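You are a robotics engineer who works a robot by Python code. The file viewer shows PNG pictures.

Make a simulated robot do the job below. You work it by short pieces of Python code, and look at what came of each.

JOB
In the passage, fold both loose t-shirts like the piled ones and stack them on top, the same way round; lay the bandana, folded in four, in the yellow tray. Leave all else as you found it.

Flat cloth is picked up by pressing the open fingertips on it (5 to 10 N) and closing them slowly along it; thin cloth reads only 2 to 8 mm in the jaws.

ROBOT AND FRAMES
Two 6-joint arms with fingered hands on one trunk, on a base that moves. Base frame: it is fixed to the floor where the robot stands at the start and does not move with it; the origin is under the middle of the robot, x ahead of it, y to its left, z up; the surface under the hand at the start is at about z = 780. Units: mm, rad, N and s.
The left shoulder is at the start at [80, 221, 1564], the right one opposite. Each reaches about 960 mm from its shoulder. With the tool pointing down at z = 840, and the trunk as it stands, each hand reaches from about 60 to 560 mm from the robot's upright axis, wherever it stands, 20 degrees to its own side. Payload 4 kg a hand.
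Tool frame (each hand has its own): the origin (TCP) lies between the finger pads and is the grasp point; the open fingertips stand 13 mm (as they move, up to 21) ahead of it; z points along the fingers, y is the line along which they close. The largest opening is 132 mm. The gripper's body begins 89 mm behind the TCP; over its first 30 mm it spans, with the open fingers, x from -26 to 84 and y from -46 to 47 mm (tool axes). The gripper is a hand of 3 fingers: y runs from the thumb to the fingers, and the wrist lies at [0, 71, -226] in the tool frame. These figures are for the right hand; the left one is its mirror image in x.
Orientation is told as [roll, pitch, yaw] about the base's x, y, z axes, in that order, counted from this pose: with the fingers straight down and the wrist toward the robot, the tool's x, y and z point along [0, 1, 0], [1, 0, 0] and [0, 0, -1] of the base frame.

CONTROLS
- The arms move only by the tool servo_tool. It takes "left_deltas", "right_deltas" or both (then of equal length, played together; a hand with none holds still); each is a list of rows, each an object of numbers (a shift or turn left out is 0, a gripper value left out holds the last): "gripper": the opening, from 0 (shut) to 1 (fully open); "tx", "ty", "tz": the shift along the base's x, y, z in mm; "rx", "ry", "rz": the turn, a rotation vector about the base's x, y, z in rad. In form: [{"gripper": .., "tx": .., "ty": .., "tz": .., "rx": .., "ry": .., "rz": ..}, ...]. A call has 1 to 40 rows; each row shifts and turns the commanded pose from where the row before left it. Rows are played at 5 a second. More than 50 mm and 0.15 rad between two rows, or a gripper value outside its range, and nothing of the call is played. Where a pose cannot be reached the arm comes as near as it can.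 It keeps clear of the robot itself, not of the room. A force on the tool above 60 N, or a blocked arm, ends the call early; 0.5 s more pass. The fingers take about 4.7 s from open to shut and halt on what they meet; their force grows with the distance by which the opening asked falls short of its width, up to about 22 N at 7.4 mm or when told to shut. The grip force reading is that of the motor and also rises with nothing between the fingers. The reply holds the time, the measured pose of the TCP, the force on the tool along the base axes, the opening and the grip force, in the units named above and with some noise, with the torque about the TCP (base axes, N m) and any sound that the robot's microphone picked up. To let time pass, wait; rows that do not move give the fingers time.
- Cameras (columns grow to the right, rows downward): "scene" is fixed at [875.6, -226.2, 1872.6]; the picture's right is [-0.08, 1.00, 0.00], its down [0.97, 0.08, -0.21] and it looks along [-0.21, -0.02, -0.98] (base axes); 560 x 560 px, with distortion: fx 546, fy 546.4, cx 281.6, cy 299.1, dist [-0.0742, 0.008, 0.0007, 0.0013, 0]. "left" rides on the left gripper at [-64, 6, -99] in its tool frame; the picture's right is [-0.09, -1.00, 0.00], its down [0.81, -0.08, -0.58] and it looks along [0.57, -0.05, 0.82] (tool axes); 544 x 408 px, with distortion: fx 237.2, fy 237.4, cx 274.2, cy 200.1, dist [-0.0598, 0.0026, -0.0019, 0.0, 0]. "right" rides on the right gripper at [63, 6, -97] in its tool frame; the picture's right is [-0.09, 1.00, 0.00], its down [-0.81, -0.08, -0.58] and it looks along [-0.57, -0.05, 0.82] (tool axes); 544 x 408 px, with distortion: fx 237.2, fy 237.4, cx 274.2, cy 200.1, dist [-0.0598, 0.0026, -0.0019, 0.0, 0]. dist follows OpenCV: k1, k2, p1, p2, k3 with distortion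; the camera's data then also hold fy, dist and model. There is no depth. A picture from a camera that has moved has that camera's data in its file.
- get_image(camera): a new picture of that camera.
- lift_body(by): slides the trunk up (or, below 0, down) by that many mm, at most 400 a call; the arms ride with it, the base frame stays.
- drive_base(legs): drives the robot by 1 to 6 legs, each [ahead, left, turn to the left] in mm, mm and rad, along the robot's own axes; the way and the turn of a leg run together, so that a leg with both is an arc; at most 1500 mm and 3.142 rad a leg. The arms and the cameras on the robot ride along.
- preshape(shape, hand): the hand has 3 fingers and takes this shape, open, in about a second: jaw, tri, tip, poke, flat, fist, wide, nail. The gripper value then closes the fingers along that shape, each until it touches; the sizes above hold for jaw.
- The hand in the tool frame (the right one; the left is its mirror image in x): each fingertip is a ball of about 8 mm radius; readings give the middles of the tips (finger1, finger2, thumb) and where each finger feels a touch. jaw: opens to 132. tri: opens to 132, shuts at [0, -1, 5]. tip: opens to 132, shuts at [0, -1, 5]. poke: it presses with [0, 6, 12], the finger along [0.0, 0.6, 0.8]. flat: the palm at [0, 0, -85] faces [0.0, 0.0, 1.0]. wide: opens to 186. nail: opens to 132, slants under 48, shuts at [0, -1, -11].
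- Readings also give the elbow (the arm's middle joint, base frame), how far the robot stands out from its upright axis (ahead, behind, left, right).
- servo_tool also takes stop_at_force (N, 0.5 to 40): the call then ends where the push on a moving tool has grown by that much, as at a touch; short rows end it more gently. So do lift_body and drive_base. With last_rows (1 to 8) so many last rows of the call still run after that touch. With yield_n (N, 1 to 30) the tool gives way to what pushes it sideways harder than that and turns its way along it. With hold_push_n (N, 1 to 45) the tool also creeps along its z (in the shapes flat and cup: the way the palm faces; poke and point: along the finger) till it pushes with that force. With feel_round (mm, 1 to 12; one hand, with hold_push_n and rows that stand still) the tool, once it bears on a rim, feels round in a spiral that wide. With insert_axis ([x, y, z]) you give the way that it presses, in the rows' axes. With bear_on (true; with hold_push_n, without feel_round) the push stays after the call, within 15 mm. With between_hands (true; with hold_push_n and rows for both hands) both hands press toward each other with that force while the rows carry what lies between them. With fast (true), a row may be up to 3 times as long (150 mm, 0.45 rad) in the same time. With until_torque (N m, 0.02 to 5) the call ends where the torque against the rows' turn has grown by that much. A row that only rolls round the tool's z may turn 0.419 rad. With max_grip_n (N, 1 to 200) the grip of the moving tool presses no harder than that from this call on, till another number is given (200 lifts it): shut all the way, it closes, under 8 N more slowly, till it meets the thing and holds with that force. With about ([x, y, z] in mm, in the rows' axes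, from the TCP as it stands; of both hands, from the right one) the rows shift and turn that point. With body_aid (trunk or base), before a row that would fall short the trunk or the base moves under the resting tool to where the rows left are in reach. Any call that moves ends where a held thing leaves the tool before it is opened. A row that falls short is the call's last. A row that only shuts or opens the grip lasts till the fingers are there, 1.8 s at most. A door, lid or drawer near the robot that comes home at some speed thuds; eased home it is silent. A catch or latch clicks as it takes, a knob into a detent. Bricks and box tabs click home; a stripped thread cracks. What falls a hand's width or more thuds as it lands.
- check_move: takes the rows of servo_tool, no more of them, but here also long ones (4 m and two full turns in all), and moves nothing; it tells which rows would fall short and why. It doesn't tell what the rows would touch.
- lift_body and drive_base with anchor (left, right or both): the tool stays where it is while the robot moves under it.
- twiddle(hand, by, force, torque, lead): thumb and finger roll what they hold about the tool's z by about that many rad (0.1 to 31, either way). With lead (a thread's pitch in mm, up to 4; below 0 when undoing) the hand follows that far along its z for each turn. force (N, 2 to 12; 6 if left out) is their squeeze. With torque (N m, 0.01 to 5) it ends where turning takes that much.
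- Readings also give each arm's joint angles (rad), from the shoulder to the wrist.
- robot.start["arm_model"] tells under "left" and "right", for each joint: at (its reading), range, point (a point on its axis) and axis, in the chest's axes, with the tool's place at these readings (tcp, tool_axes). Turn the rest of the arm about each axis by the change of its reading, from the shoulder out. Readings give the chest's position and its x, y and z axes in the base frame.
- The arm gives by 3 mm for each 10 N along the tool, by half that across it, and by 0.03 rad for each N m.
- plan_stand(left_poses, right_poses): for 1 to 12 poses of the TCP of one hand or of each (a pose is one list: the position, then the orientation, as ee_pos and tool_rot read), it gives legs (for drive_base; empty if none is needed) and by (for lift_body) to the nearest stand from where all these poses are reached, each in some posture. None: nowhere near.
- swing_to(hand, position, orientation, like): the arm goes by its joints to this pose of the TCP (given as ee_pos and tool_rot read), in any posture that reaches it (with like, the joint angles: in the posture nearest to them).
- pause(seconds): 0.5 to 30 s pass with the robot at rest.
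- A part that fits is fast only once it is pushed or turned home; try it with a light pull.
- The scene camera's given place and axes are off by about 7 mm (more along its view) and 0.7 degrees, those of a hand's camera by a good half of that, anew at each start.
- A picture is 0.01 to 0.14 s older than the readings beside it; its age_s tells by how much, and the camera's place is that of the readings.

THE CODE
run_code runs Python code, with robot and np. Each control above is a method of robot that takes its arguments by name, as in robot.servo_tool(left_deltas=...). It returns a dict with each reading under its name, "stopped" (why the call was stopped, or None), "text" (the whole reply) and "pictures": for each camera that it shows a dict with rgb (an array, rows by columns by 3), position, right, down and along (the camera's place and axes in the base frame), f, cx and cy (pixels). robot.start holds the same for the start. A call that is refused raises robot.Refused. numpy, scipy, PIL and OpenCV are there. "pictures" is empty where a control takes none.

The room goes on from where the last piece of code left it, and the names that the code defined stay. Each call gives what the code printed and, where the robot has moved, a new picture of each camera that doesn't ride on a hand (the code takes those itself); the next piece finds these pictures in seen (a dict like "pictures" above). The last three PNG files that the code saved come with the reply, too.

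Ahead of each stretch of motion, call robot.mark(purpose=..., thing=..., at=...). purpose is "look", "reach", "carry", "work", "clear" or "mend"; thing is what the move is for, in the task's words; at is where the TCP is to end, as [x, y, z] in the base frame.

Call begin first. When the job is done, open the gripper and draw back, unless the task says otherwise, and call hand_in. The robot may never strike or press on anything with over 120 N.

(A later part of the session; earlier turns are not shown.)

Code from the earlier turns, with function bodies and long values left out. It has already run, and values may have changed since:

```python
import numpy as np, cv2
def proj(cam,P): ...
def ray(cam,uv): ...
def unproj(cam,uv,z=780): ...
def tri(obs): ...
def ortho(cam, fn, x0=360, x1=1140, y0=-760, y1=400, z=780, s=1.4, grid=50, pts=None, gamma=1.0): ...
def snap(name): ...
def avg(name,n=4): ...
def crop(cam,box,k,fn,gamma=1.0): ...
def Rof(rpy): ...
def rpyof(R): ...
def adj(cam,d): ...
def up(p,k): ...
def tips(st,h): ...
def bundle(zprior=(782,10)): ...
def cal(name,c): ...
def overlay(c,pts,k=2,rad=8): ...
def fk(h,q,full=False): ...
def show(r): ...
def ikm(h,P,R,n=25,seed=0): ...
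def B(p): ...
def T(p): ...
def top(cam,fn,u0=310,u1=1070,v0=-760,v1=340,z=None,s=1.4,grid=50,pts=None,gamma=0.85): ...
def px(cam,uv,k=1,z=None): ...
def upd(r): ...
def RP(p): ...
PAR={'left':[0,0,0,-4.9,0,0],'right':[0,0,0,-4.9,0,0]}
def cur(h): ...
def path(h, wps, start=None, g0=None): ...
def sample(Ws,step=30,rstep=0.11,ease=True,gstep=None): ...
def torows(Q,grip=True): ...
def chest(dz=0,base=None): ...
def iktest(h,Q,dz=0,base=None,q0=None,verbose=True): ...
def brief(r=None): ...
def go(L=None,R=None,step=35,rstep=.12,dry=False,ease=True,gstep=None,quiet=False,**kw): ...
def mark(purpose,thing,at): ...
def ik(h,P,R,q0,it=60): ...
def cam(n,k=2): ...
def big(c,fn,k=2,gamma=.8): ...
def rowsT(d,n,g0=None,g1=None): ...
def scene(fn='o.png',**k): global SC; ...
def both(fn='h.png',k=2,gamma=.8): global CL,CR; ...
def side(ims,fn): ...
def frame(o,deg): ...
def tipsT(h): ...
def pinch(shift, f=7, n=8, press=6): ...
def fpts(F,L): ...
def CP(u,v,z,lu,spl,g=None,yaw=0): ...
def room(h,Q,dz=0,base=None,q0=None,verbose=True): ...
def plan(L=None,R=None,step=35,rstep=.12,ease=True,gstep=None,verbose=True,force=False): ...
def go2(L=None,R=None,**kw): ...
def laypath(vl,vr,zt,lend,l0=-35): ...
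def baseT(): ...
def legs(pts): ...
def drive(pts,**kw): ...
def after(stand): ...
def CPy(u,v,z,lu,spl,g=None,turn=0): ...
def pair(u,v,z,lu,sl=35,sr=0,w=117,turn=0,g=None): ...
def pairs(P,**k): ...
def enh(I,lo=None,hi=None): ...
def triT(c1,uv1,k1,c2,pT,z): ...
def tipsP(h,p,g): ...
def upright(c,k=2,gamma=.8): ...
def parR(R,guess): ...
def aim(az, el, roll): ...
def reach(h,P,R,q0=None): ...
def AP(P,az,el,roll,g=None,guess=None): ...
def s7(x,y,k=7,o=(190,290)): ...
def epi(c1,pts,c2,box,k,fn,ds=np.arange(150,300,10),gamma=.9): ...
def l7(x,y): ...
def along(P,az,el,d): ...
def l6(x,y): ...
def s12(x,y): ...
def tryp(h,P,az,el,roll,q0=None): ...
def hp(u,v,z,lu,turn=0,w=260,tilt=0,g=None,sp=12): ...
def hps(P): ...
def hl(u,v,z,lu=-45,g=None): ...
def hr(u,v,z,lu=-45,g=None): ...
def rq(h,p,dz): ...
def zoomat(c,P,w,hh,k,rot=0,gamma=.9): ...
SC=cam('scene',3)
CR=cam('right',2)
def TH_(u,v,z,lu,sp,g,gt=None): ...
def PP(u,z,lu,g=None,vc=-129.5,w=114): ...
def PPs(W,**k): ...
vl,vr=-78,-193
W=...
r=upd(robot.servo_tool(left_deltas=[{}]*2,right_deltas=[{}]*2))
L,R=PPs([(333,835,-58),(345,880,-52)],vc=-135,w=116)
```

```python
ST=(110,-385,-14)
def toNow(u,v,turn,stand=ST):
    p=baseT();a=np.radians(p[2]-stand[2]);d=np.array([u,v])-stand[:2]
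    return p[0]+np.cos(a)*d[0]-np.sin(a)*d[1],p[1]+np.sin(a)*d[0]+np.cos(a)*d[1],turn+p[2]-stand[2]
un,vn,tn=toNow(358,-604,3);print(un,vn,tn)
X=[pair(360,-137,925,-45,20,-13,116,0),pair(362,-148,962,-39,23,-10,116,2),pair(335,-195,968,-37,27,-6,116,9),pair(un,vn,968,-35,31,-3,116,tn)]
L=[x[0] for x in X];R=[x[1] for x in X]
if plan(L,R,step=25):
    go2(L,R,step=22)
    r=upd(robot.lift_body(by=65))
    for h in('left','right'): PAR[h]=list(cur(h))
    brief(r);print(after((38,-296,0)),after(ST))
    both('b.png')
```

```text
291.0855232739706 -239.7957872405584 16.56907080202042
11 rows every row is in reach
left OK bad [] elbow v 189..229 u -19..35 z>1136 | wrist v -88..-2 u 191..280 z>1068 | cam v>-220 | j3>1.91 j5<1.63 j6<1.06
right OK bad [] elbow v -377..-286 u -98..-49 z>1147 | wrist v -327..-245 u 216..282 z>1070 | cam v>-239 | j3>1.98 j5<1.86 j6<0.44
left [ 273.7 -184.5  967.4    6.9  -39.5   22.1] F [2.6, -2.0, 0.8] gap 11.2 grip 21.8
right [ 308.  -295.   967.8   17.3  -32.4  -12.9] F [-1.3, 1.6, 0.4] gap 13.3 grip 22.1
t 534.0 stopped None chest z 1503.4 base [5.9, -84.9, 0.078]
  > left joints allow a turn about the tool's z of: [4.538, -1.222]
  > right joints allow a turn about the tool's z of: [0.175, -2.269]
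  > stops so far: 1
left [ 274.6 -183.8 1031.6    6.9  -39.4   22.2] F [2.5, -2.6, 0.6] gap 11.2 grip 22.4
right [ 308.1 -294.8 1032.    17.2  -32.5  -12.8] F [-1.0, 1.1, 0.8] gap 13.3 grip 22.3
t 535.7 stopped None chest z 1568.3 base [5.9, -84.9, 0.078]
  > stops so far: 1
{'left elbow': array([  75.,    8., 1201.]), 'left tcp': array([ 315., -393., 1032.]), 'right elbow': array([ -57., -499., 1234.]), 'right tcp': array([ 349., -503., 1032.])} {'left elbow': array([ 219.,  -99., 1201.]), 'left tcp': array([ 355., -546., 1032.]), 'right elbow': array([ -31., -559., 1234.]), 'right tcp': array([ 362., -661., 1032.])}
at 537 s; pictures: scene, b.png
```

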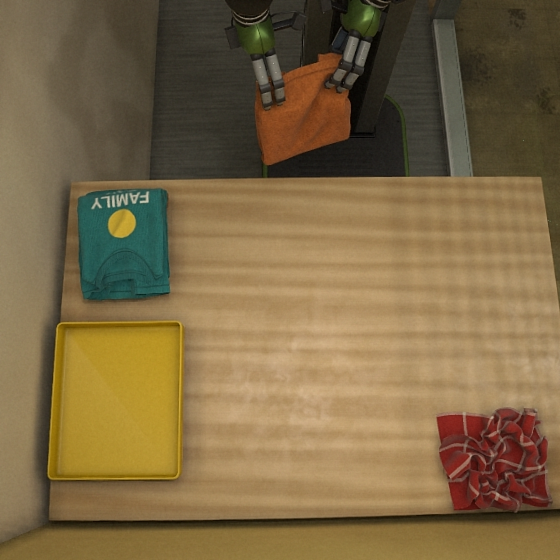

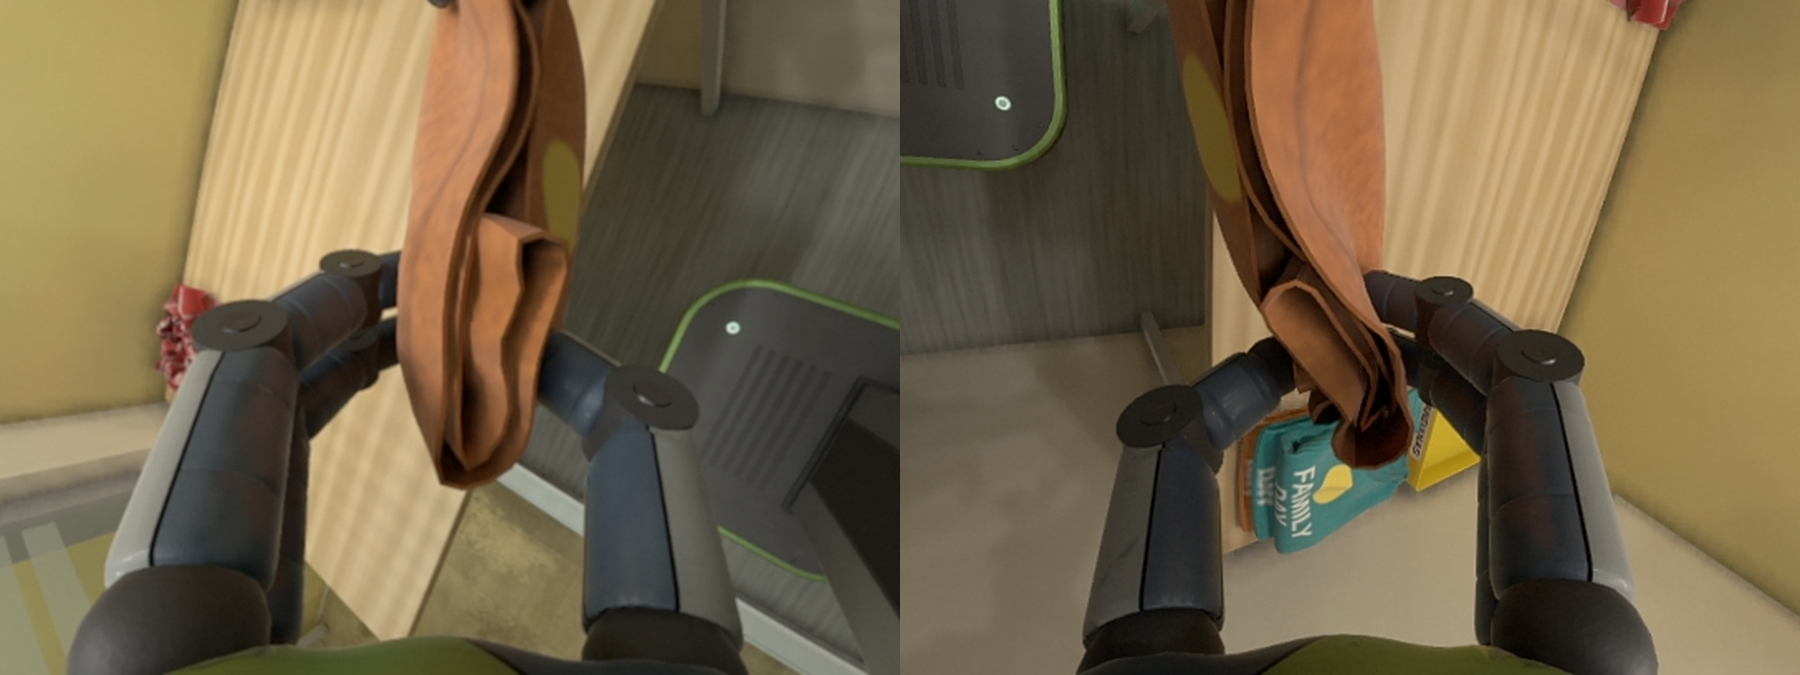

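```python
SC=cam('scene',3)
side([crop(SC,(70,180,180,310),6,None,.85),crop(CR,(190,230,360,345),6,None,.75).rotate(0)],'z.png')
for p in((264,163),(300,153),(349,139)):
    d=ray(SC,p);print(p,[T(unproj(SC,p,z)).round(0).tolist() for z in(840,860,880)])
```

```text
(264, 163) [[333.0, -311.0, 840.0], [343.0, -310.0, 860.0], [353.0, -310.0, 880.0]]
(300, 153) [[311.0, -236.0, 840.0], [322.0, -237.0, 860.0], [332.0, -238.0, 880.0]]
(349, 139) [[279.0, -132.0, 840.0], [291.0, -135.0, 860.0], [302.0, -138.0, 880.0]]
at 537 s; pictures: z.png
```

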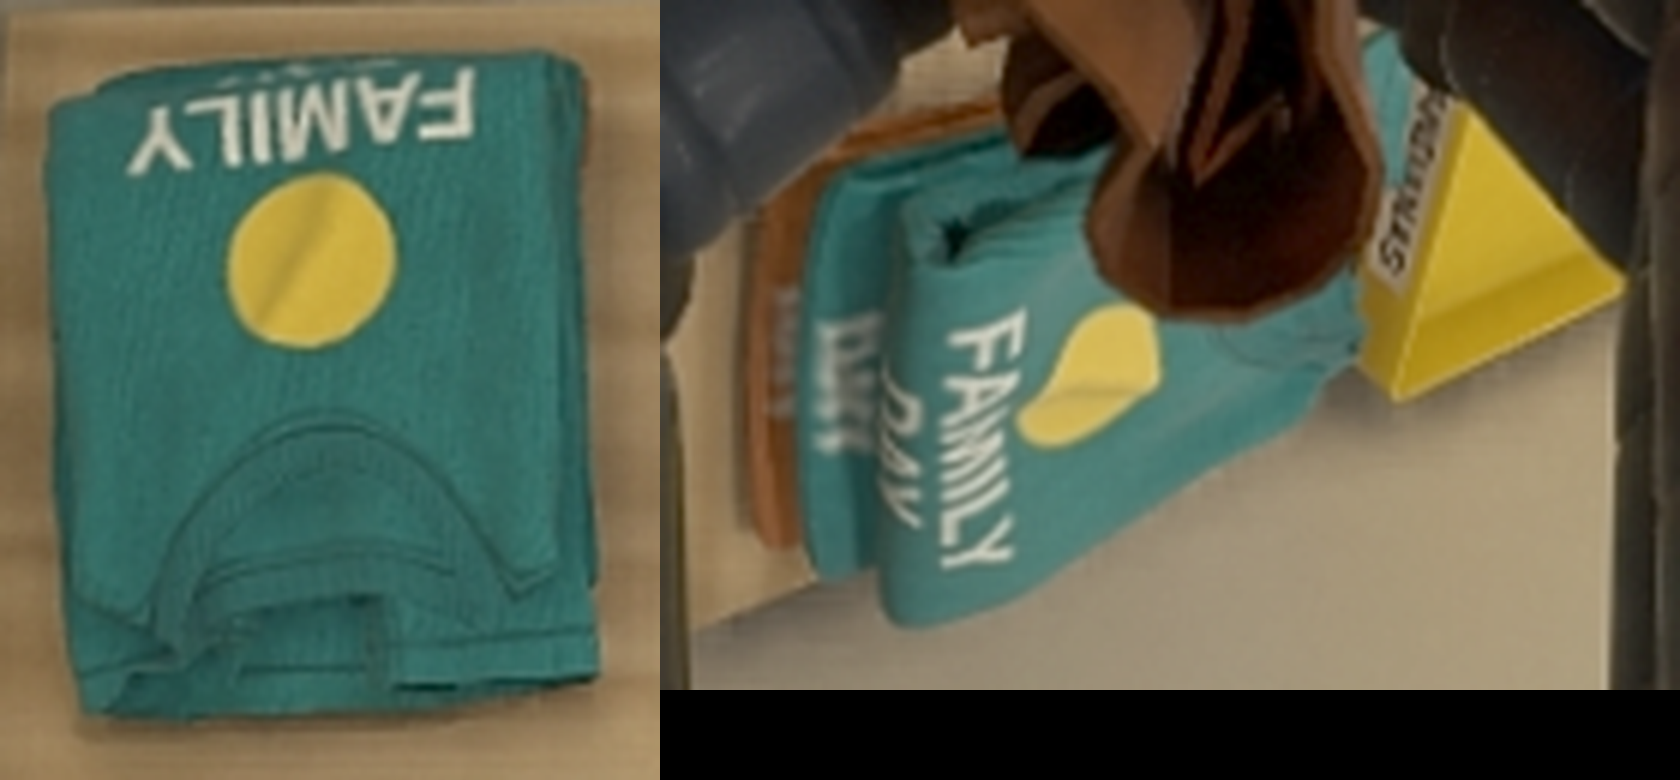

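```python
def sp(x,y): return np.array([70,180])+up((x,y),6)
def rp(x,y): return np.array([190,230])+up((x-660,y),6)
for nm,a,b in (('F foot',(468,70),(948,335)),('F top',(470,135),(1025,312)),('Y foot',(168,112),(943,555)),('Y tip',(128,172),(1008,572)),('sun',(312,260),(1095,380))):
    P,e=tri([(SC,sp(*a)),(CR,rp(*b))]);print(nm,T(P).round(0),np.round(e,1))
```

```text
F foot [ 400. -544.  853.] [1.7 1.7]
F top [ 424. -542.  856.] [1.2 1.2]
Y foot [ 410. -647.  847.] [1.3 1.3]
Y tip [ 432. -658.  854.] [0.4 0.4]
sun [ 463. -596.  844.] [1.4 1.4]
at 537 s; pictures: none, as the robot has not moved
```

```python
r=upd(robot.lift_body(by=20))
drive([(38,-296,0),ST])
SC=cam('scene',3);top(SC,'p.png',u0=200,u1=700,v0=-770,v1=-400,z=850,s=2.2,grid=25)
both('b.png')
```

```text
left [ 356.1 -544.7 1052.9   -6.8  -33.1   31. ] F [1.6, -3.0, 1.1] gap 11.2 grip 21.5
right [ 362.5 -660.5 1053.3    3.7  -34.5   -4.7] F [-0.5, 1.7, 0.3] gap 13.3 grip 22.1
t 540.8 stopped None chest z 1588.3 base [142.6, -375.2, -0.156]
  > stops so far: 1
base (table frame) [ 110.  -386.   -13.8]
at 542 s; pictures: scene, p.png, b.png
```

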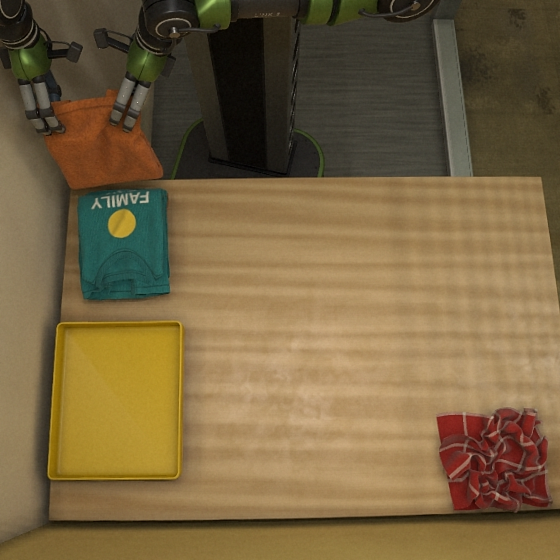

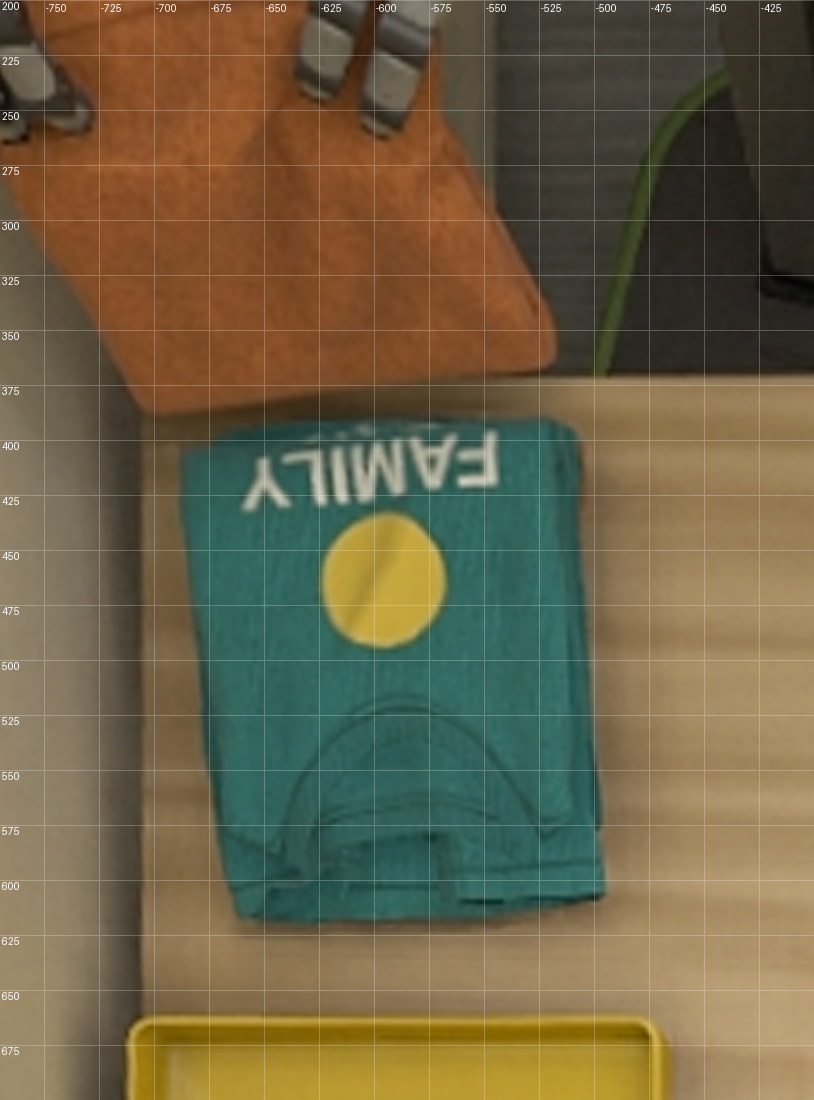

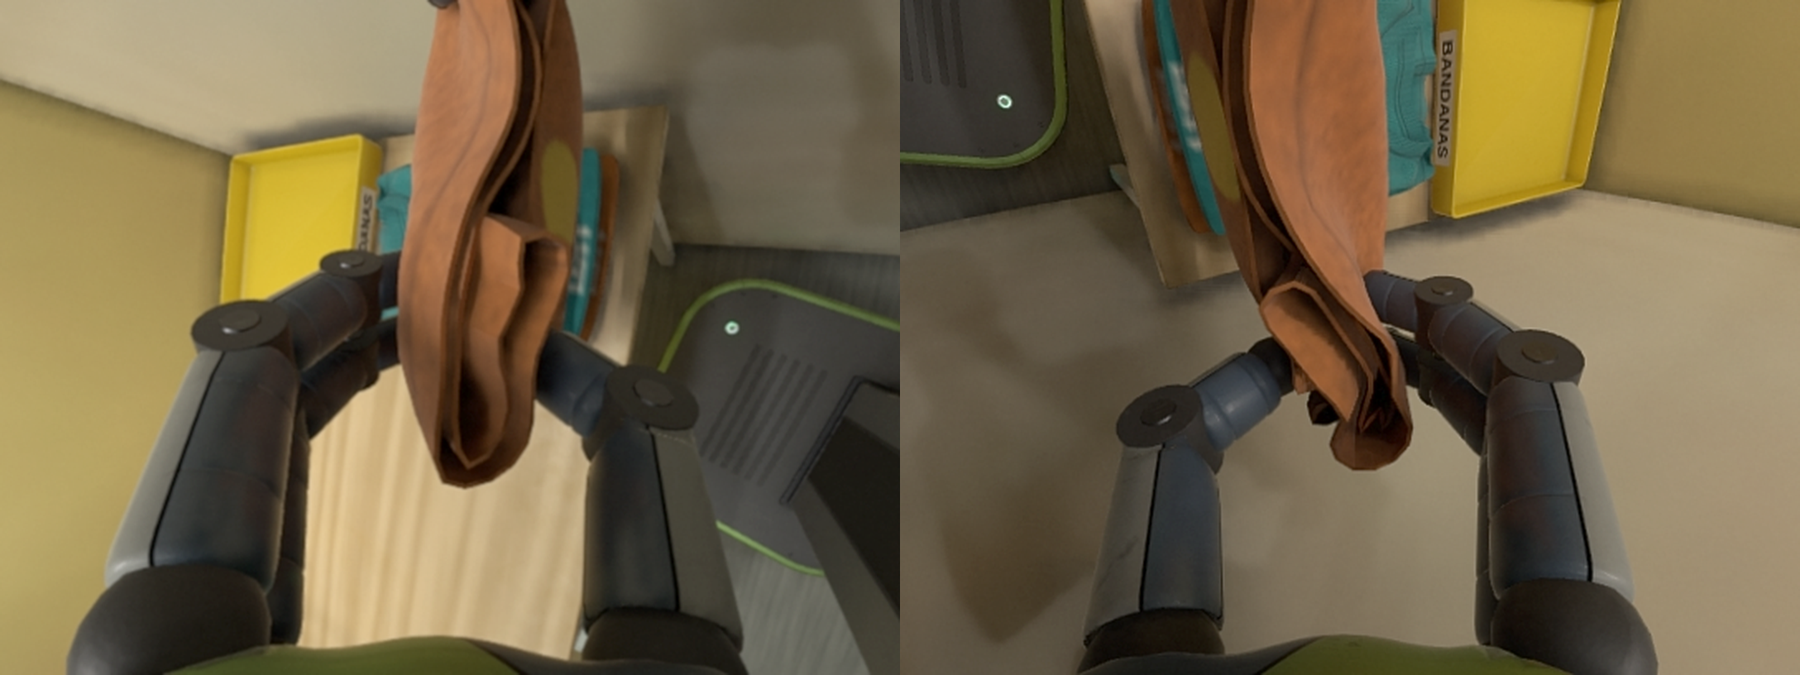

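```python
def LP(u,z,lu,dzl=0,g=None,v=-601,turn=3):
    a,b=pair(u,v,z,lu,31,-3,116,turn,g);a[2]+=dzl/2;b[2]-=dzl/2;return a,b
W=[(362,1030,-35,-5),(366,1011,-35,-9),(388,1009,-33,-9),(425,1000,-30,-8),(462,982,-26,-7)]
X=[LP(*w) for w in W];L=[x[0] for x in X];R=[x[1] for x in X]
W2=[(497,950,-20,-5),(527,910,-13,-3),(545,878,-7,0),(552,863,-4,0)]
X2=[LP(*w) for w in W2];L2=[x[0] for x in X2];R2=[x[1] for x in X2]
if plan(L+L2,R+R2,step=22):
    go2(L,R,step=18)
    SC=cam('scene',3);top(SC,'p.png',u0=250,u1=700,v0=-770,v1=-400,z=860,s=2.2,grid=25)
    both('b.png')
```

```text
16 rows every row is in reach
left OK bad [] elbow v -261..-96 u 207..351 z>1209 | wrist v -432..-424 u 297..600 z>1061 | cam v>-566 | j3>0.90 j5<1.53 j6<1.07
right OK bad [] elbow v -636..-558 u -30..307 z>1210 | wrist v -675..-668 u 293..610 z>1093 | cam v>-588 | j3>0.82 j5<1.97 j6<0.43
left [ 459.3 -544.3  978.1   -4.5  -24.7   30.7] F [1.0, -2.4, 1.2] gap 11.2 grip 21.6
right [ 465.6 -659.8  985.1    3.8  -25.9   -4.4] F [-0.5, 0.8, 0.3] gap 13.3 grip 22.8
t 544.1 stopped None chest z 1588.3 base [142.6, -375.2, -0.156]
  > left joints allow a turn about the tool's z of: [4.014, -1.92]
  > right joints allow a turn about the tool's z of: [3.316, -2.443]
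  > stops so far: 1
at 546 s; pictures: scene, p.png, b.png
```

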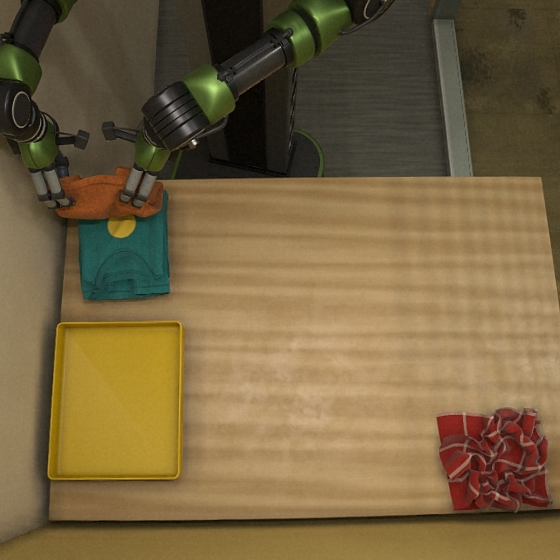

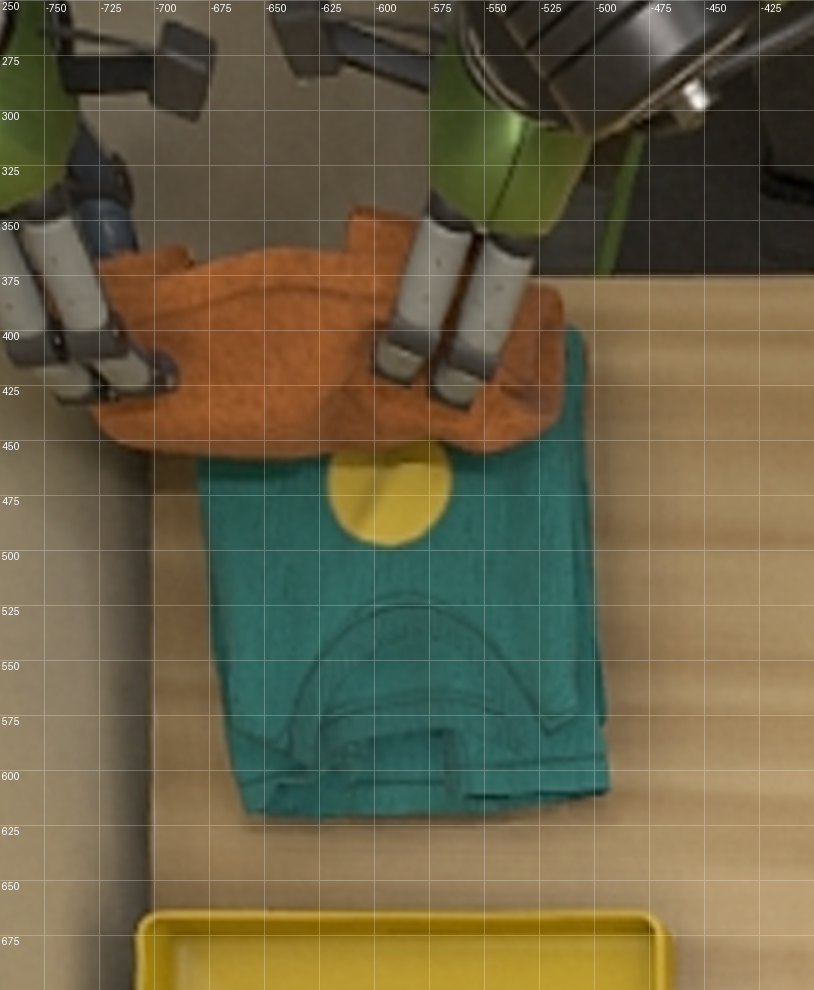

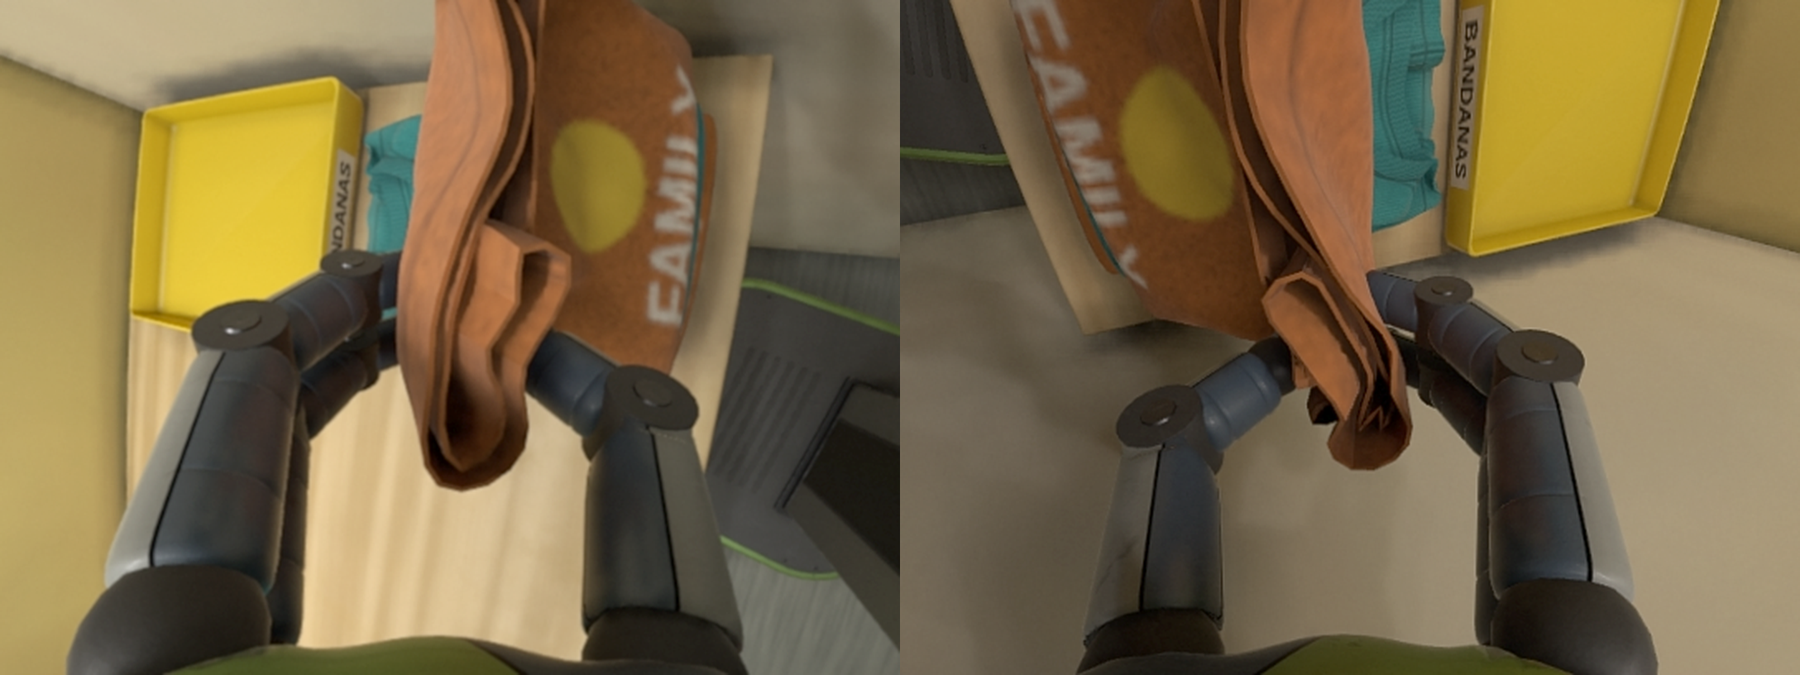

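```python
go2(L2,R2,step=16)
SC=cam('scene',3);top(SC,'p.png',u0=300,u1=700,v0=-770,v1=-400,z=860,s=2.4,grid=25)
both('b.png')
print(tipsT('left'),tipsT('right'))
```

```text
left [ 549.  -542.2  863.4    2.    -5.7   30.8] F [0.5, -2.0, 1.7] gap 11.2 grip 21.8
right [ 554.7 -658.6  863.6    2.9   -3.6   -3.3] F [0.6, -0.3, 1.4] gap 13.3 grip 21.6
t 549.2 stopped None chest z 1588.3 base [142.6, -375.2, -0.156]
  > left joints allow a turn about the tool's z of: [3.491, -2.443]
  > right joints allow a turn about the tool's z of: [3.142, -2.793]
  > stops so far: 1
[[ 558.767 -553.293  868.429]
 [ 559.972 -533.017  855.163]
 [ 540.553 -543.864  862.072]] [[ 562.864 -646.818  861.582]
 [ 566.12  -669.681  860.98 ]
 [ 545.196 -659.28   861.755]]
at 550 s; pictures: scene, p.png, b.png
```

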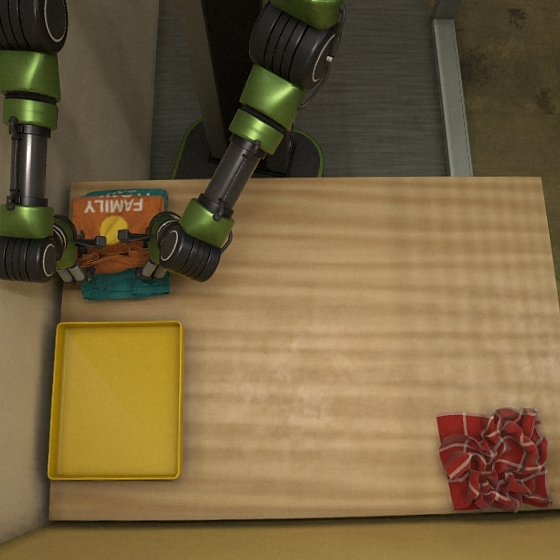

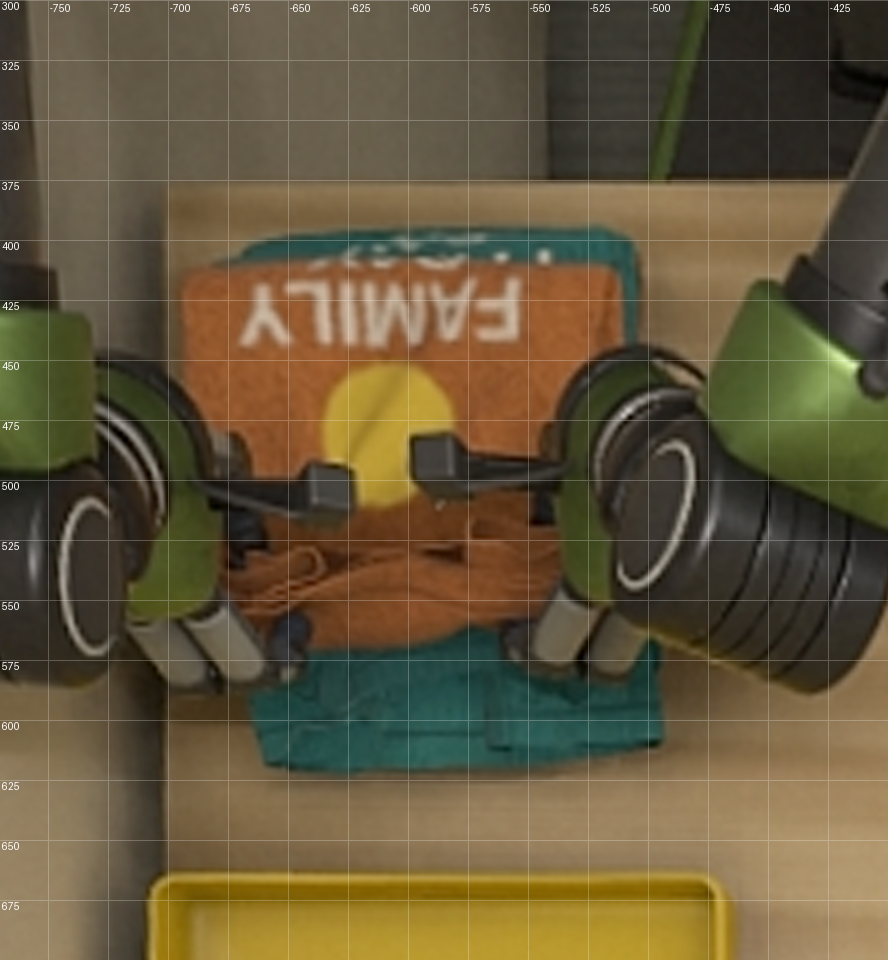

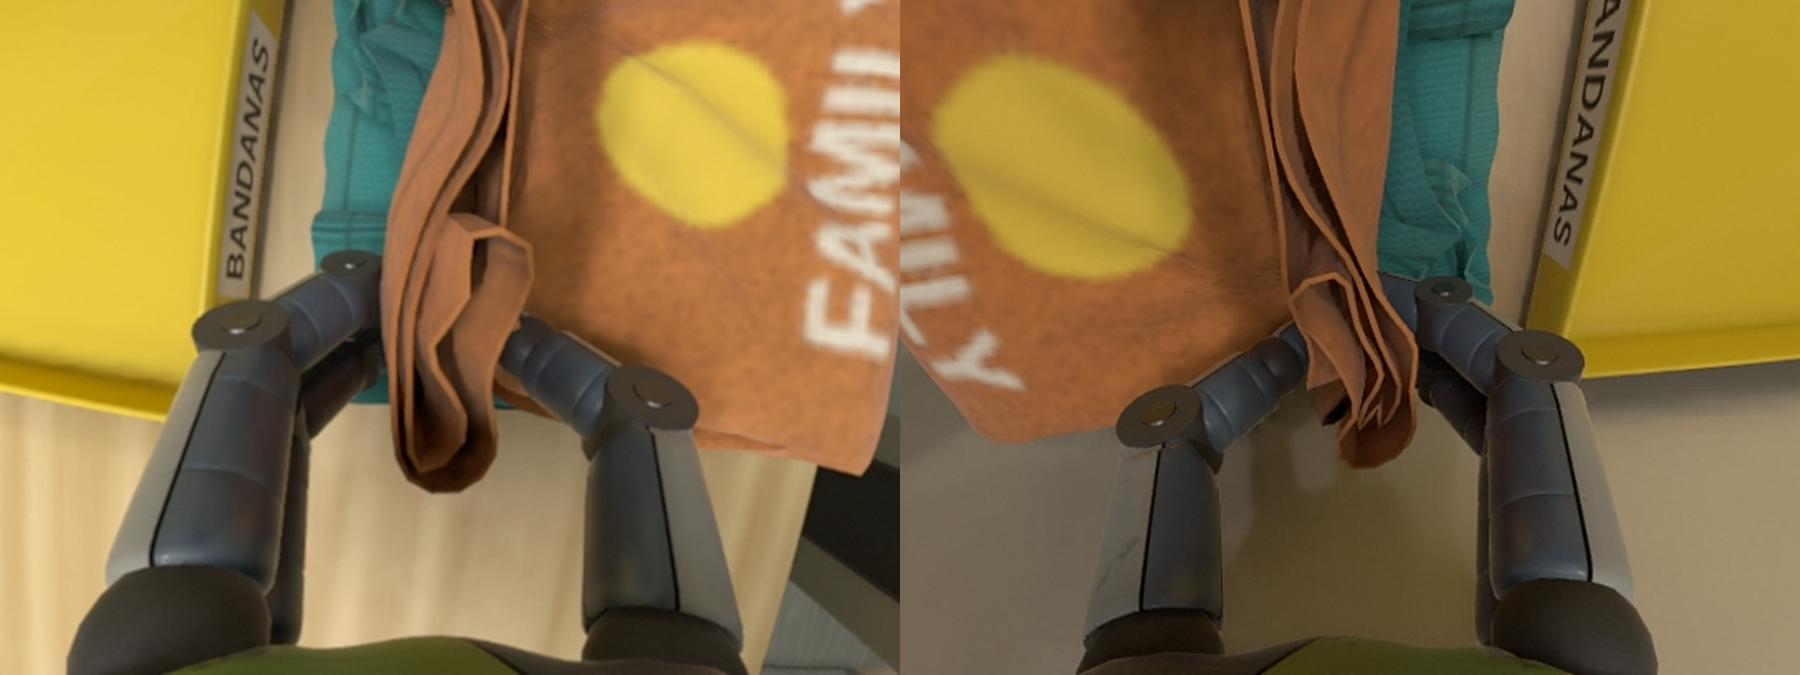

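```python
mark('mend','folded orange t-shirt, square it on the pile',[531,-599,863])
W=[(543,888,-8,0),(519,930,-15,-3),(484,972,-23,-6),(442,1010,-30,-8),(402,1034,-34,-9),(366,1036,-35,-9),(359,1022,-35,-9),(361,1008,-35,-9),(384,1004,-33,-9),(418,994,-30,-8),(450,975,-26,-7)]
X=[LP(*w,v=-598) for w in W];L=[x[0] for x in X];R=[x[1] for x in X]
W2=[(483,945,-20,-5),(510,905,-13,-3),(524,878,-8,0),(530,864,-5,0)]
X2=[LP(*w,v=-598) for w in W2];L2=[x[0] for x in X2];R2=[x[1] for x in X2]
if plan(L+L2,R+R2,step=22):
    go2(L,R,step=20)
    SC=cam('scene',3);top(SC,'p.png',u0=250,u1=700,v0=-770,v1=-400,z=860,s=2.2,grid=25)
    both('b.png')
```

```text
27 rows every row is in reach
left OK bad [] elbow v -259..-92 u 206..347 z>1209 | wrist v -427..-421 u 299..598 z>1062 | cam v>-561 | j3>0.92 j5<1.56 j6<1.04
right OK bad [] elbow v -636..-562 u -33..307 z>1209 | wrist v -671..-665 u 293..611 z>1093 | cam v>-584 | j3>0.83 j5<1.99 j6<0.41
left [ 447.4 -540.4  971.3   -4.4  -25.    30.7] F [1.0, -2.6, 0.5] gap 10.9 grip 22.0
right [ 453.5 -656.1  978.4    3.7  -25.8   -4.7] F [-0.9, 0.5, 0.5] gap 13.3 grip 21.8
t 555.6 stopped None chest z 1588.3 base [142.6, -375.2, -0.156]
  > left joints allow a turn about the tool's z of: [4.014, -1.745]
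  > right joints allow a turn about the tool's z of: [3.316, -2.443]
  > stops so far: 1
at 556 s; pictures: scene, p.png, b.png
```

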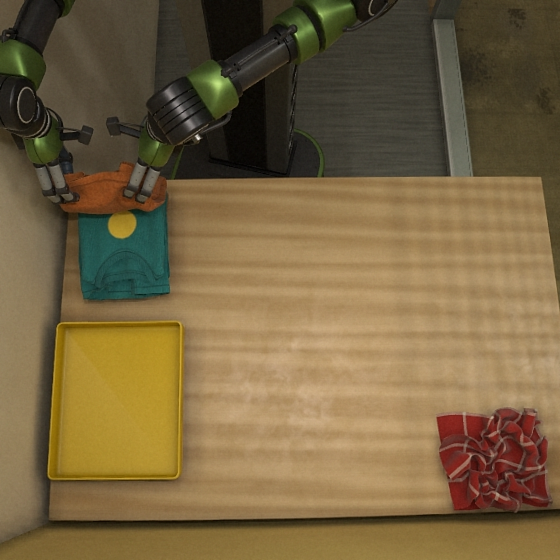

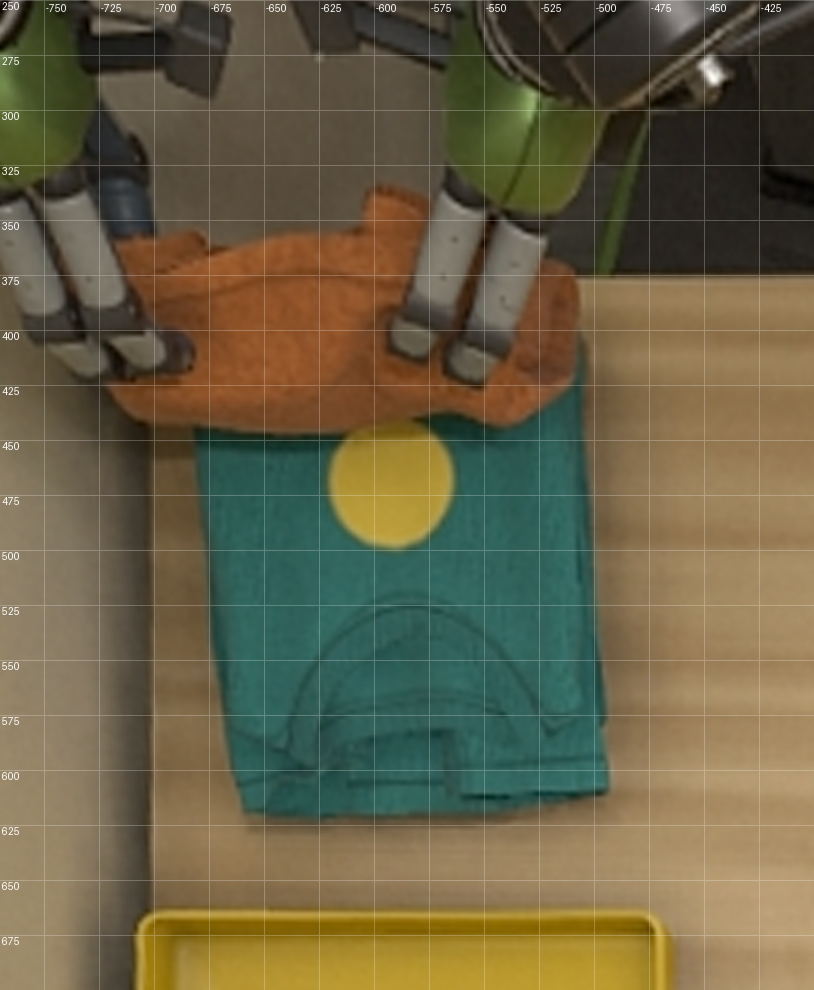

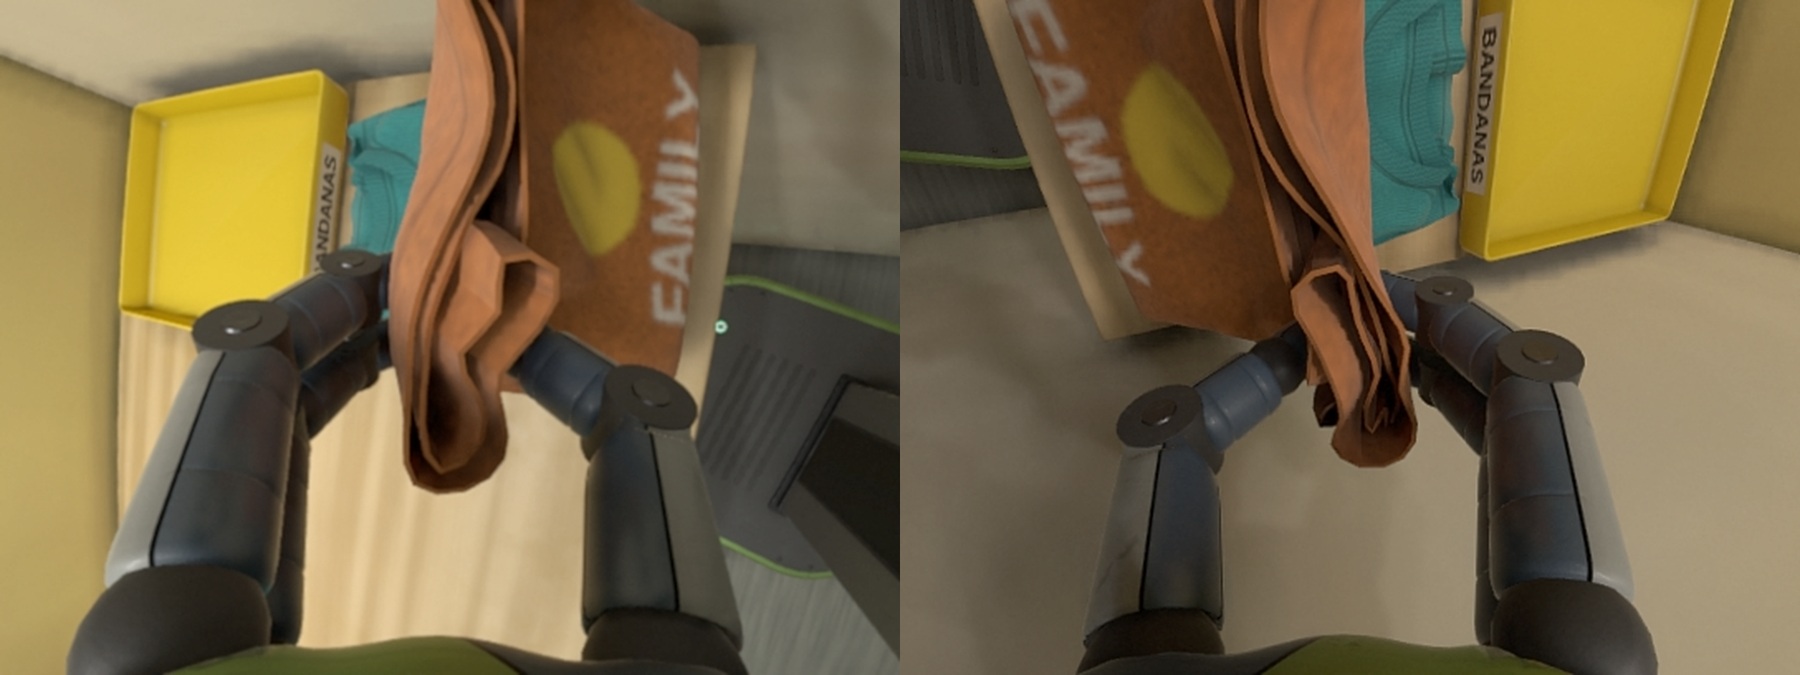

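```python
mark('carry','folded orange t-shirt onto the pile',[530,-598,864])
go2(L2,R2,step=16)
SC=cam('scene',3);top(SC,'p.png',u0=300,u1=700,v0=-770,v1=-400,z=860,s=2.4,grid=25)
both('b.png')
print(tipsT('left'),tipsT('right'))
```

```text
left [ 526.4 -540.3  864.3    1.6   -5.8   30.9] F [0.5, -1.8, 1.9] gap 10.9 grip 21.9
right [ 532.7 -655.9  863.8    3.2   -4.8   -3.2] F [0.5, 0.0, 1.2] gap 13.3 grip 22.3
t 558.3 stopped None chest z 1588.3 base [142.6, -375.2, -0.156]
  > left joints allow a turn about the tool's z of: [3.491, -2.443]
  > right joints allow a turn about the tool's z of: [3.142, -2.793]
  > stops so far: 1
[[ 536.058 -551.495  869.398]
 [ 537.436 -531.249  856.104]
 [ 517.764 -541.512  862.162]] [[ 542.253 -643.305  861.88 ]
 [ 544.816 -667.444  860.243]
 [ 522.156 -656.946  862.259]]
at 562 s; pictures: scene, p.png, b.png
```

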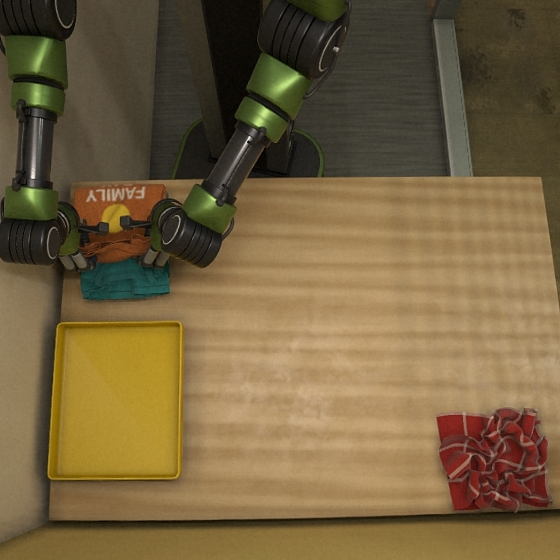

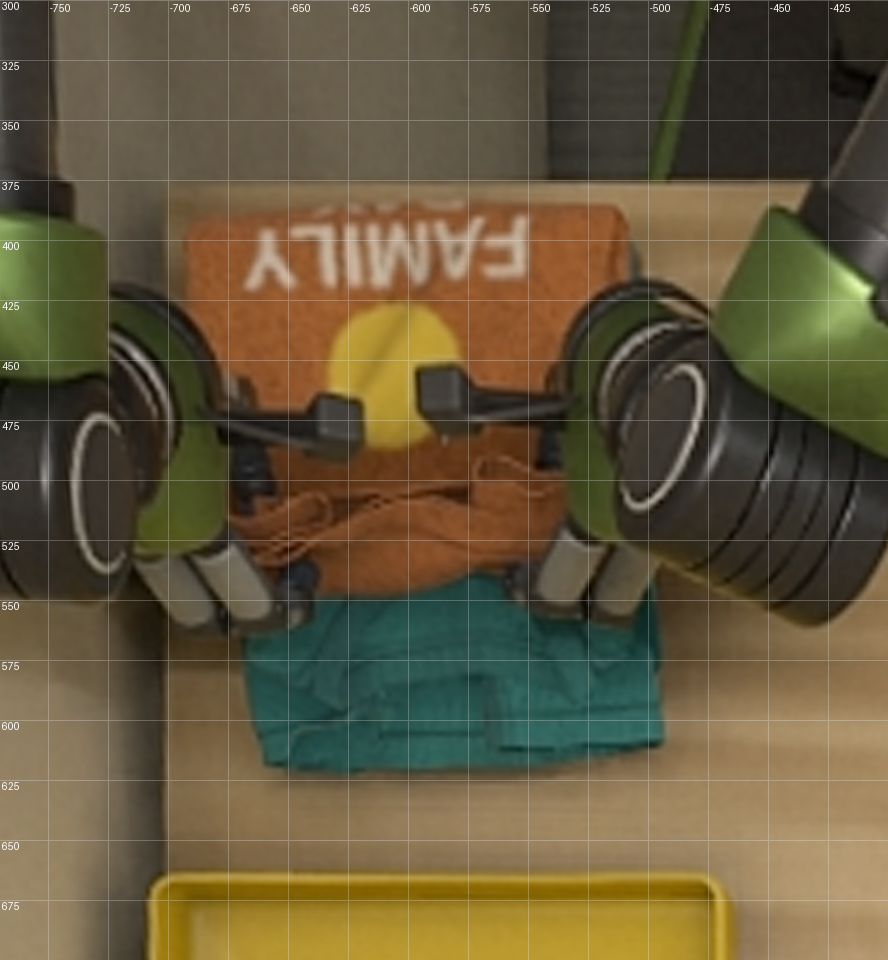

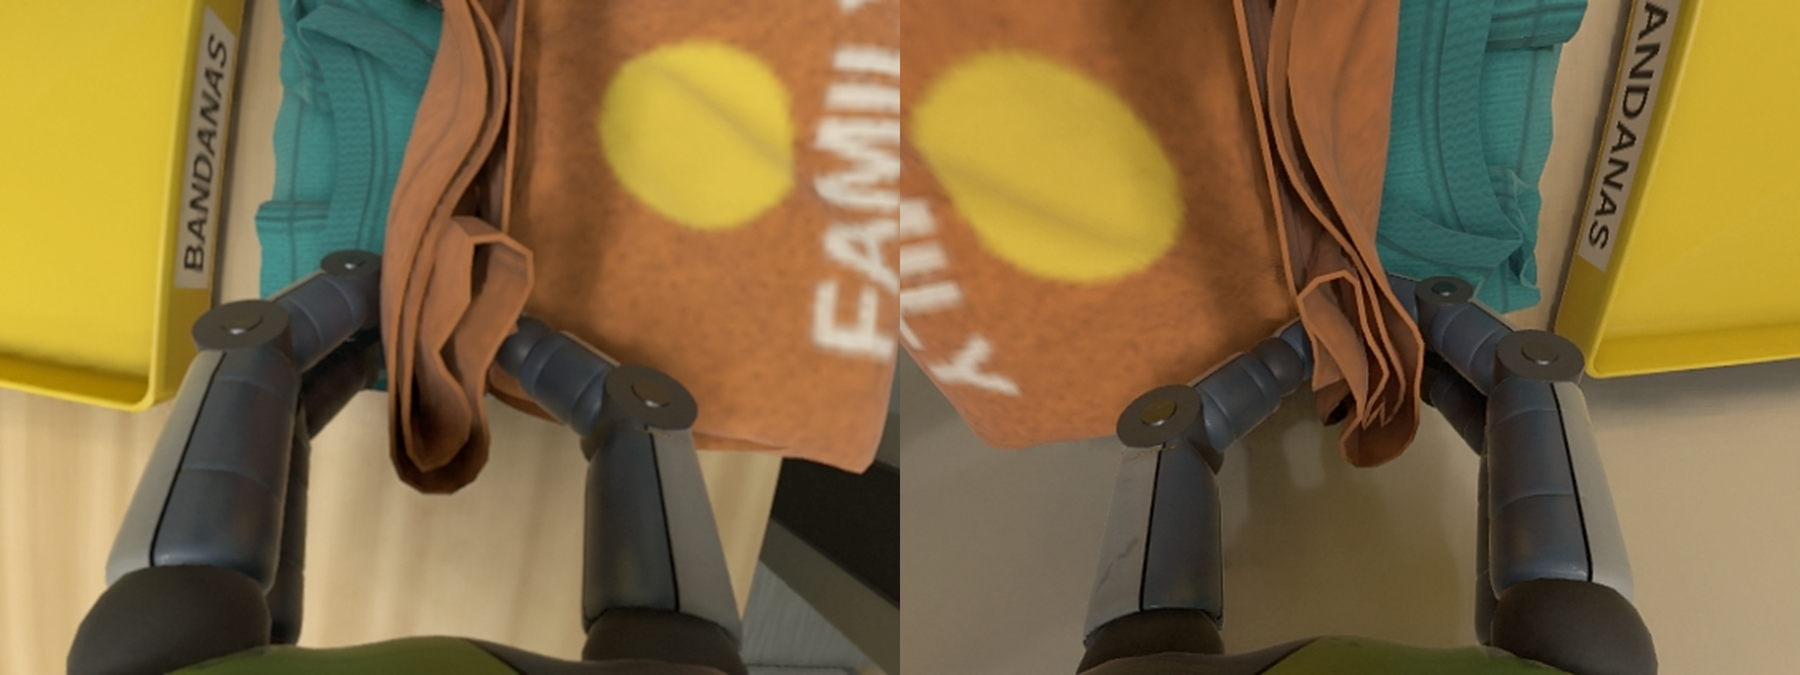

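```python
def THy(u,v,z,lu,sp,g,turn=3):
    p=CPy(0,0,0,lu,sp,g,turn);off=T(RP(p)@np.array([0,-(g/2+9),4.5]));p[:3]=list(np.array([u,v,z])-off);return p
W=[(520,864,-5,26),(521,868,-7,44),(530,872,-9,56),(548,873,-12,58),(566,874,-15,58)]
L=[THy(u-2.5,-541.5,z,lu,31,g) for u,z,lu,g in W];R=[THy(u+2.5,-657,z,lu,-3,g) for u,z,lu,g in W]
print(np.round(np.array(L,float)))
if plan(L,R,step=10,gstep=5.5):
    mark('clear','folded orange t-shirt on the pile',[604,-598,885])
    go2(L,R,step=10,gstep=5.5)
    SC=cam('scene',3);top(SC,'p.png',u0=300,u1=700,v0=-770,v1=-400,z=860,s=2.4,grid=25)
    both('b.png')
```

```text
[[ 539. -538.  870.    2.   -6.   31.   26.]
 [ 549. -538.  876.    1.   -8.   31.   44.]
 [ 563. -537.  882.    0.  -10.   31.   56.]
 [ 582. -537.  885.   -0.  -12.   31.   58.]
 [ 599. -537.  888.   -1.  -15.   31.   58.]]
16 rows every row is in reach
left OK bad [] elbow v -253..-248 u 325..343 z>1223 | wrist v -421..-419 u 575..611 z>1063 | cam v>-557 | j3>1.02 j5<1.54 j6<0.27
right OK bad [] elbow v -634..-633 u 272..294 z>1235 | wrist v -667..-665 u 584..614 z>1094 | cam v>-582 | j3>0.97 j5<1.88 j6<0.18
left [ 599.  -537.1  887.2   -1.   -15.2   30.5] F [0.9, -1.9, 0.8] gap 57.1 grip 0.2
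right [ 604.6 -655.9  887.4    3.5  -14.6   -3.4] F [-0.5, 0.5, -0.1] gap 57.1 grip 0.1
t 570.9 stopped None chest z 1588.3 base [142.6, -375.2, -0.156]
  > left joints allow a turn about the tool's z of: [3.491, -2.443]
  > right joints allow a turn about the tool's z of: [3.142, -2.618]
  > stops so far: 1
at 571 s; pictures: scene, p.png, b.png
```

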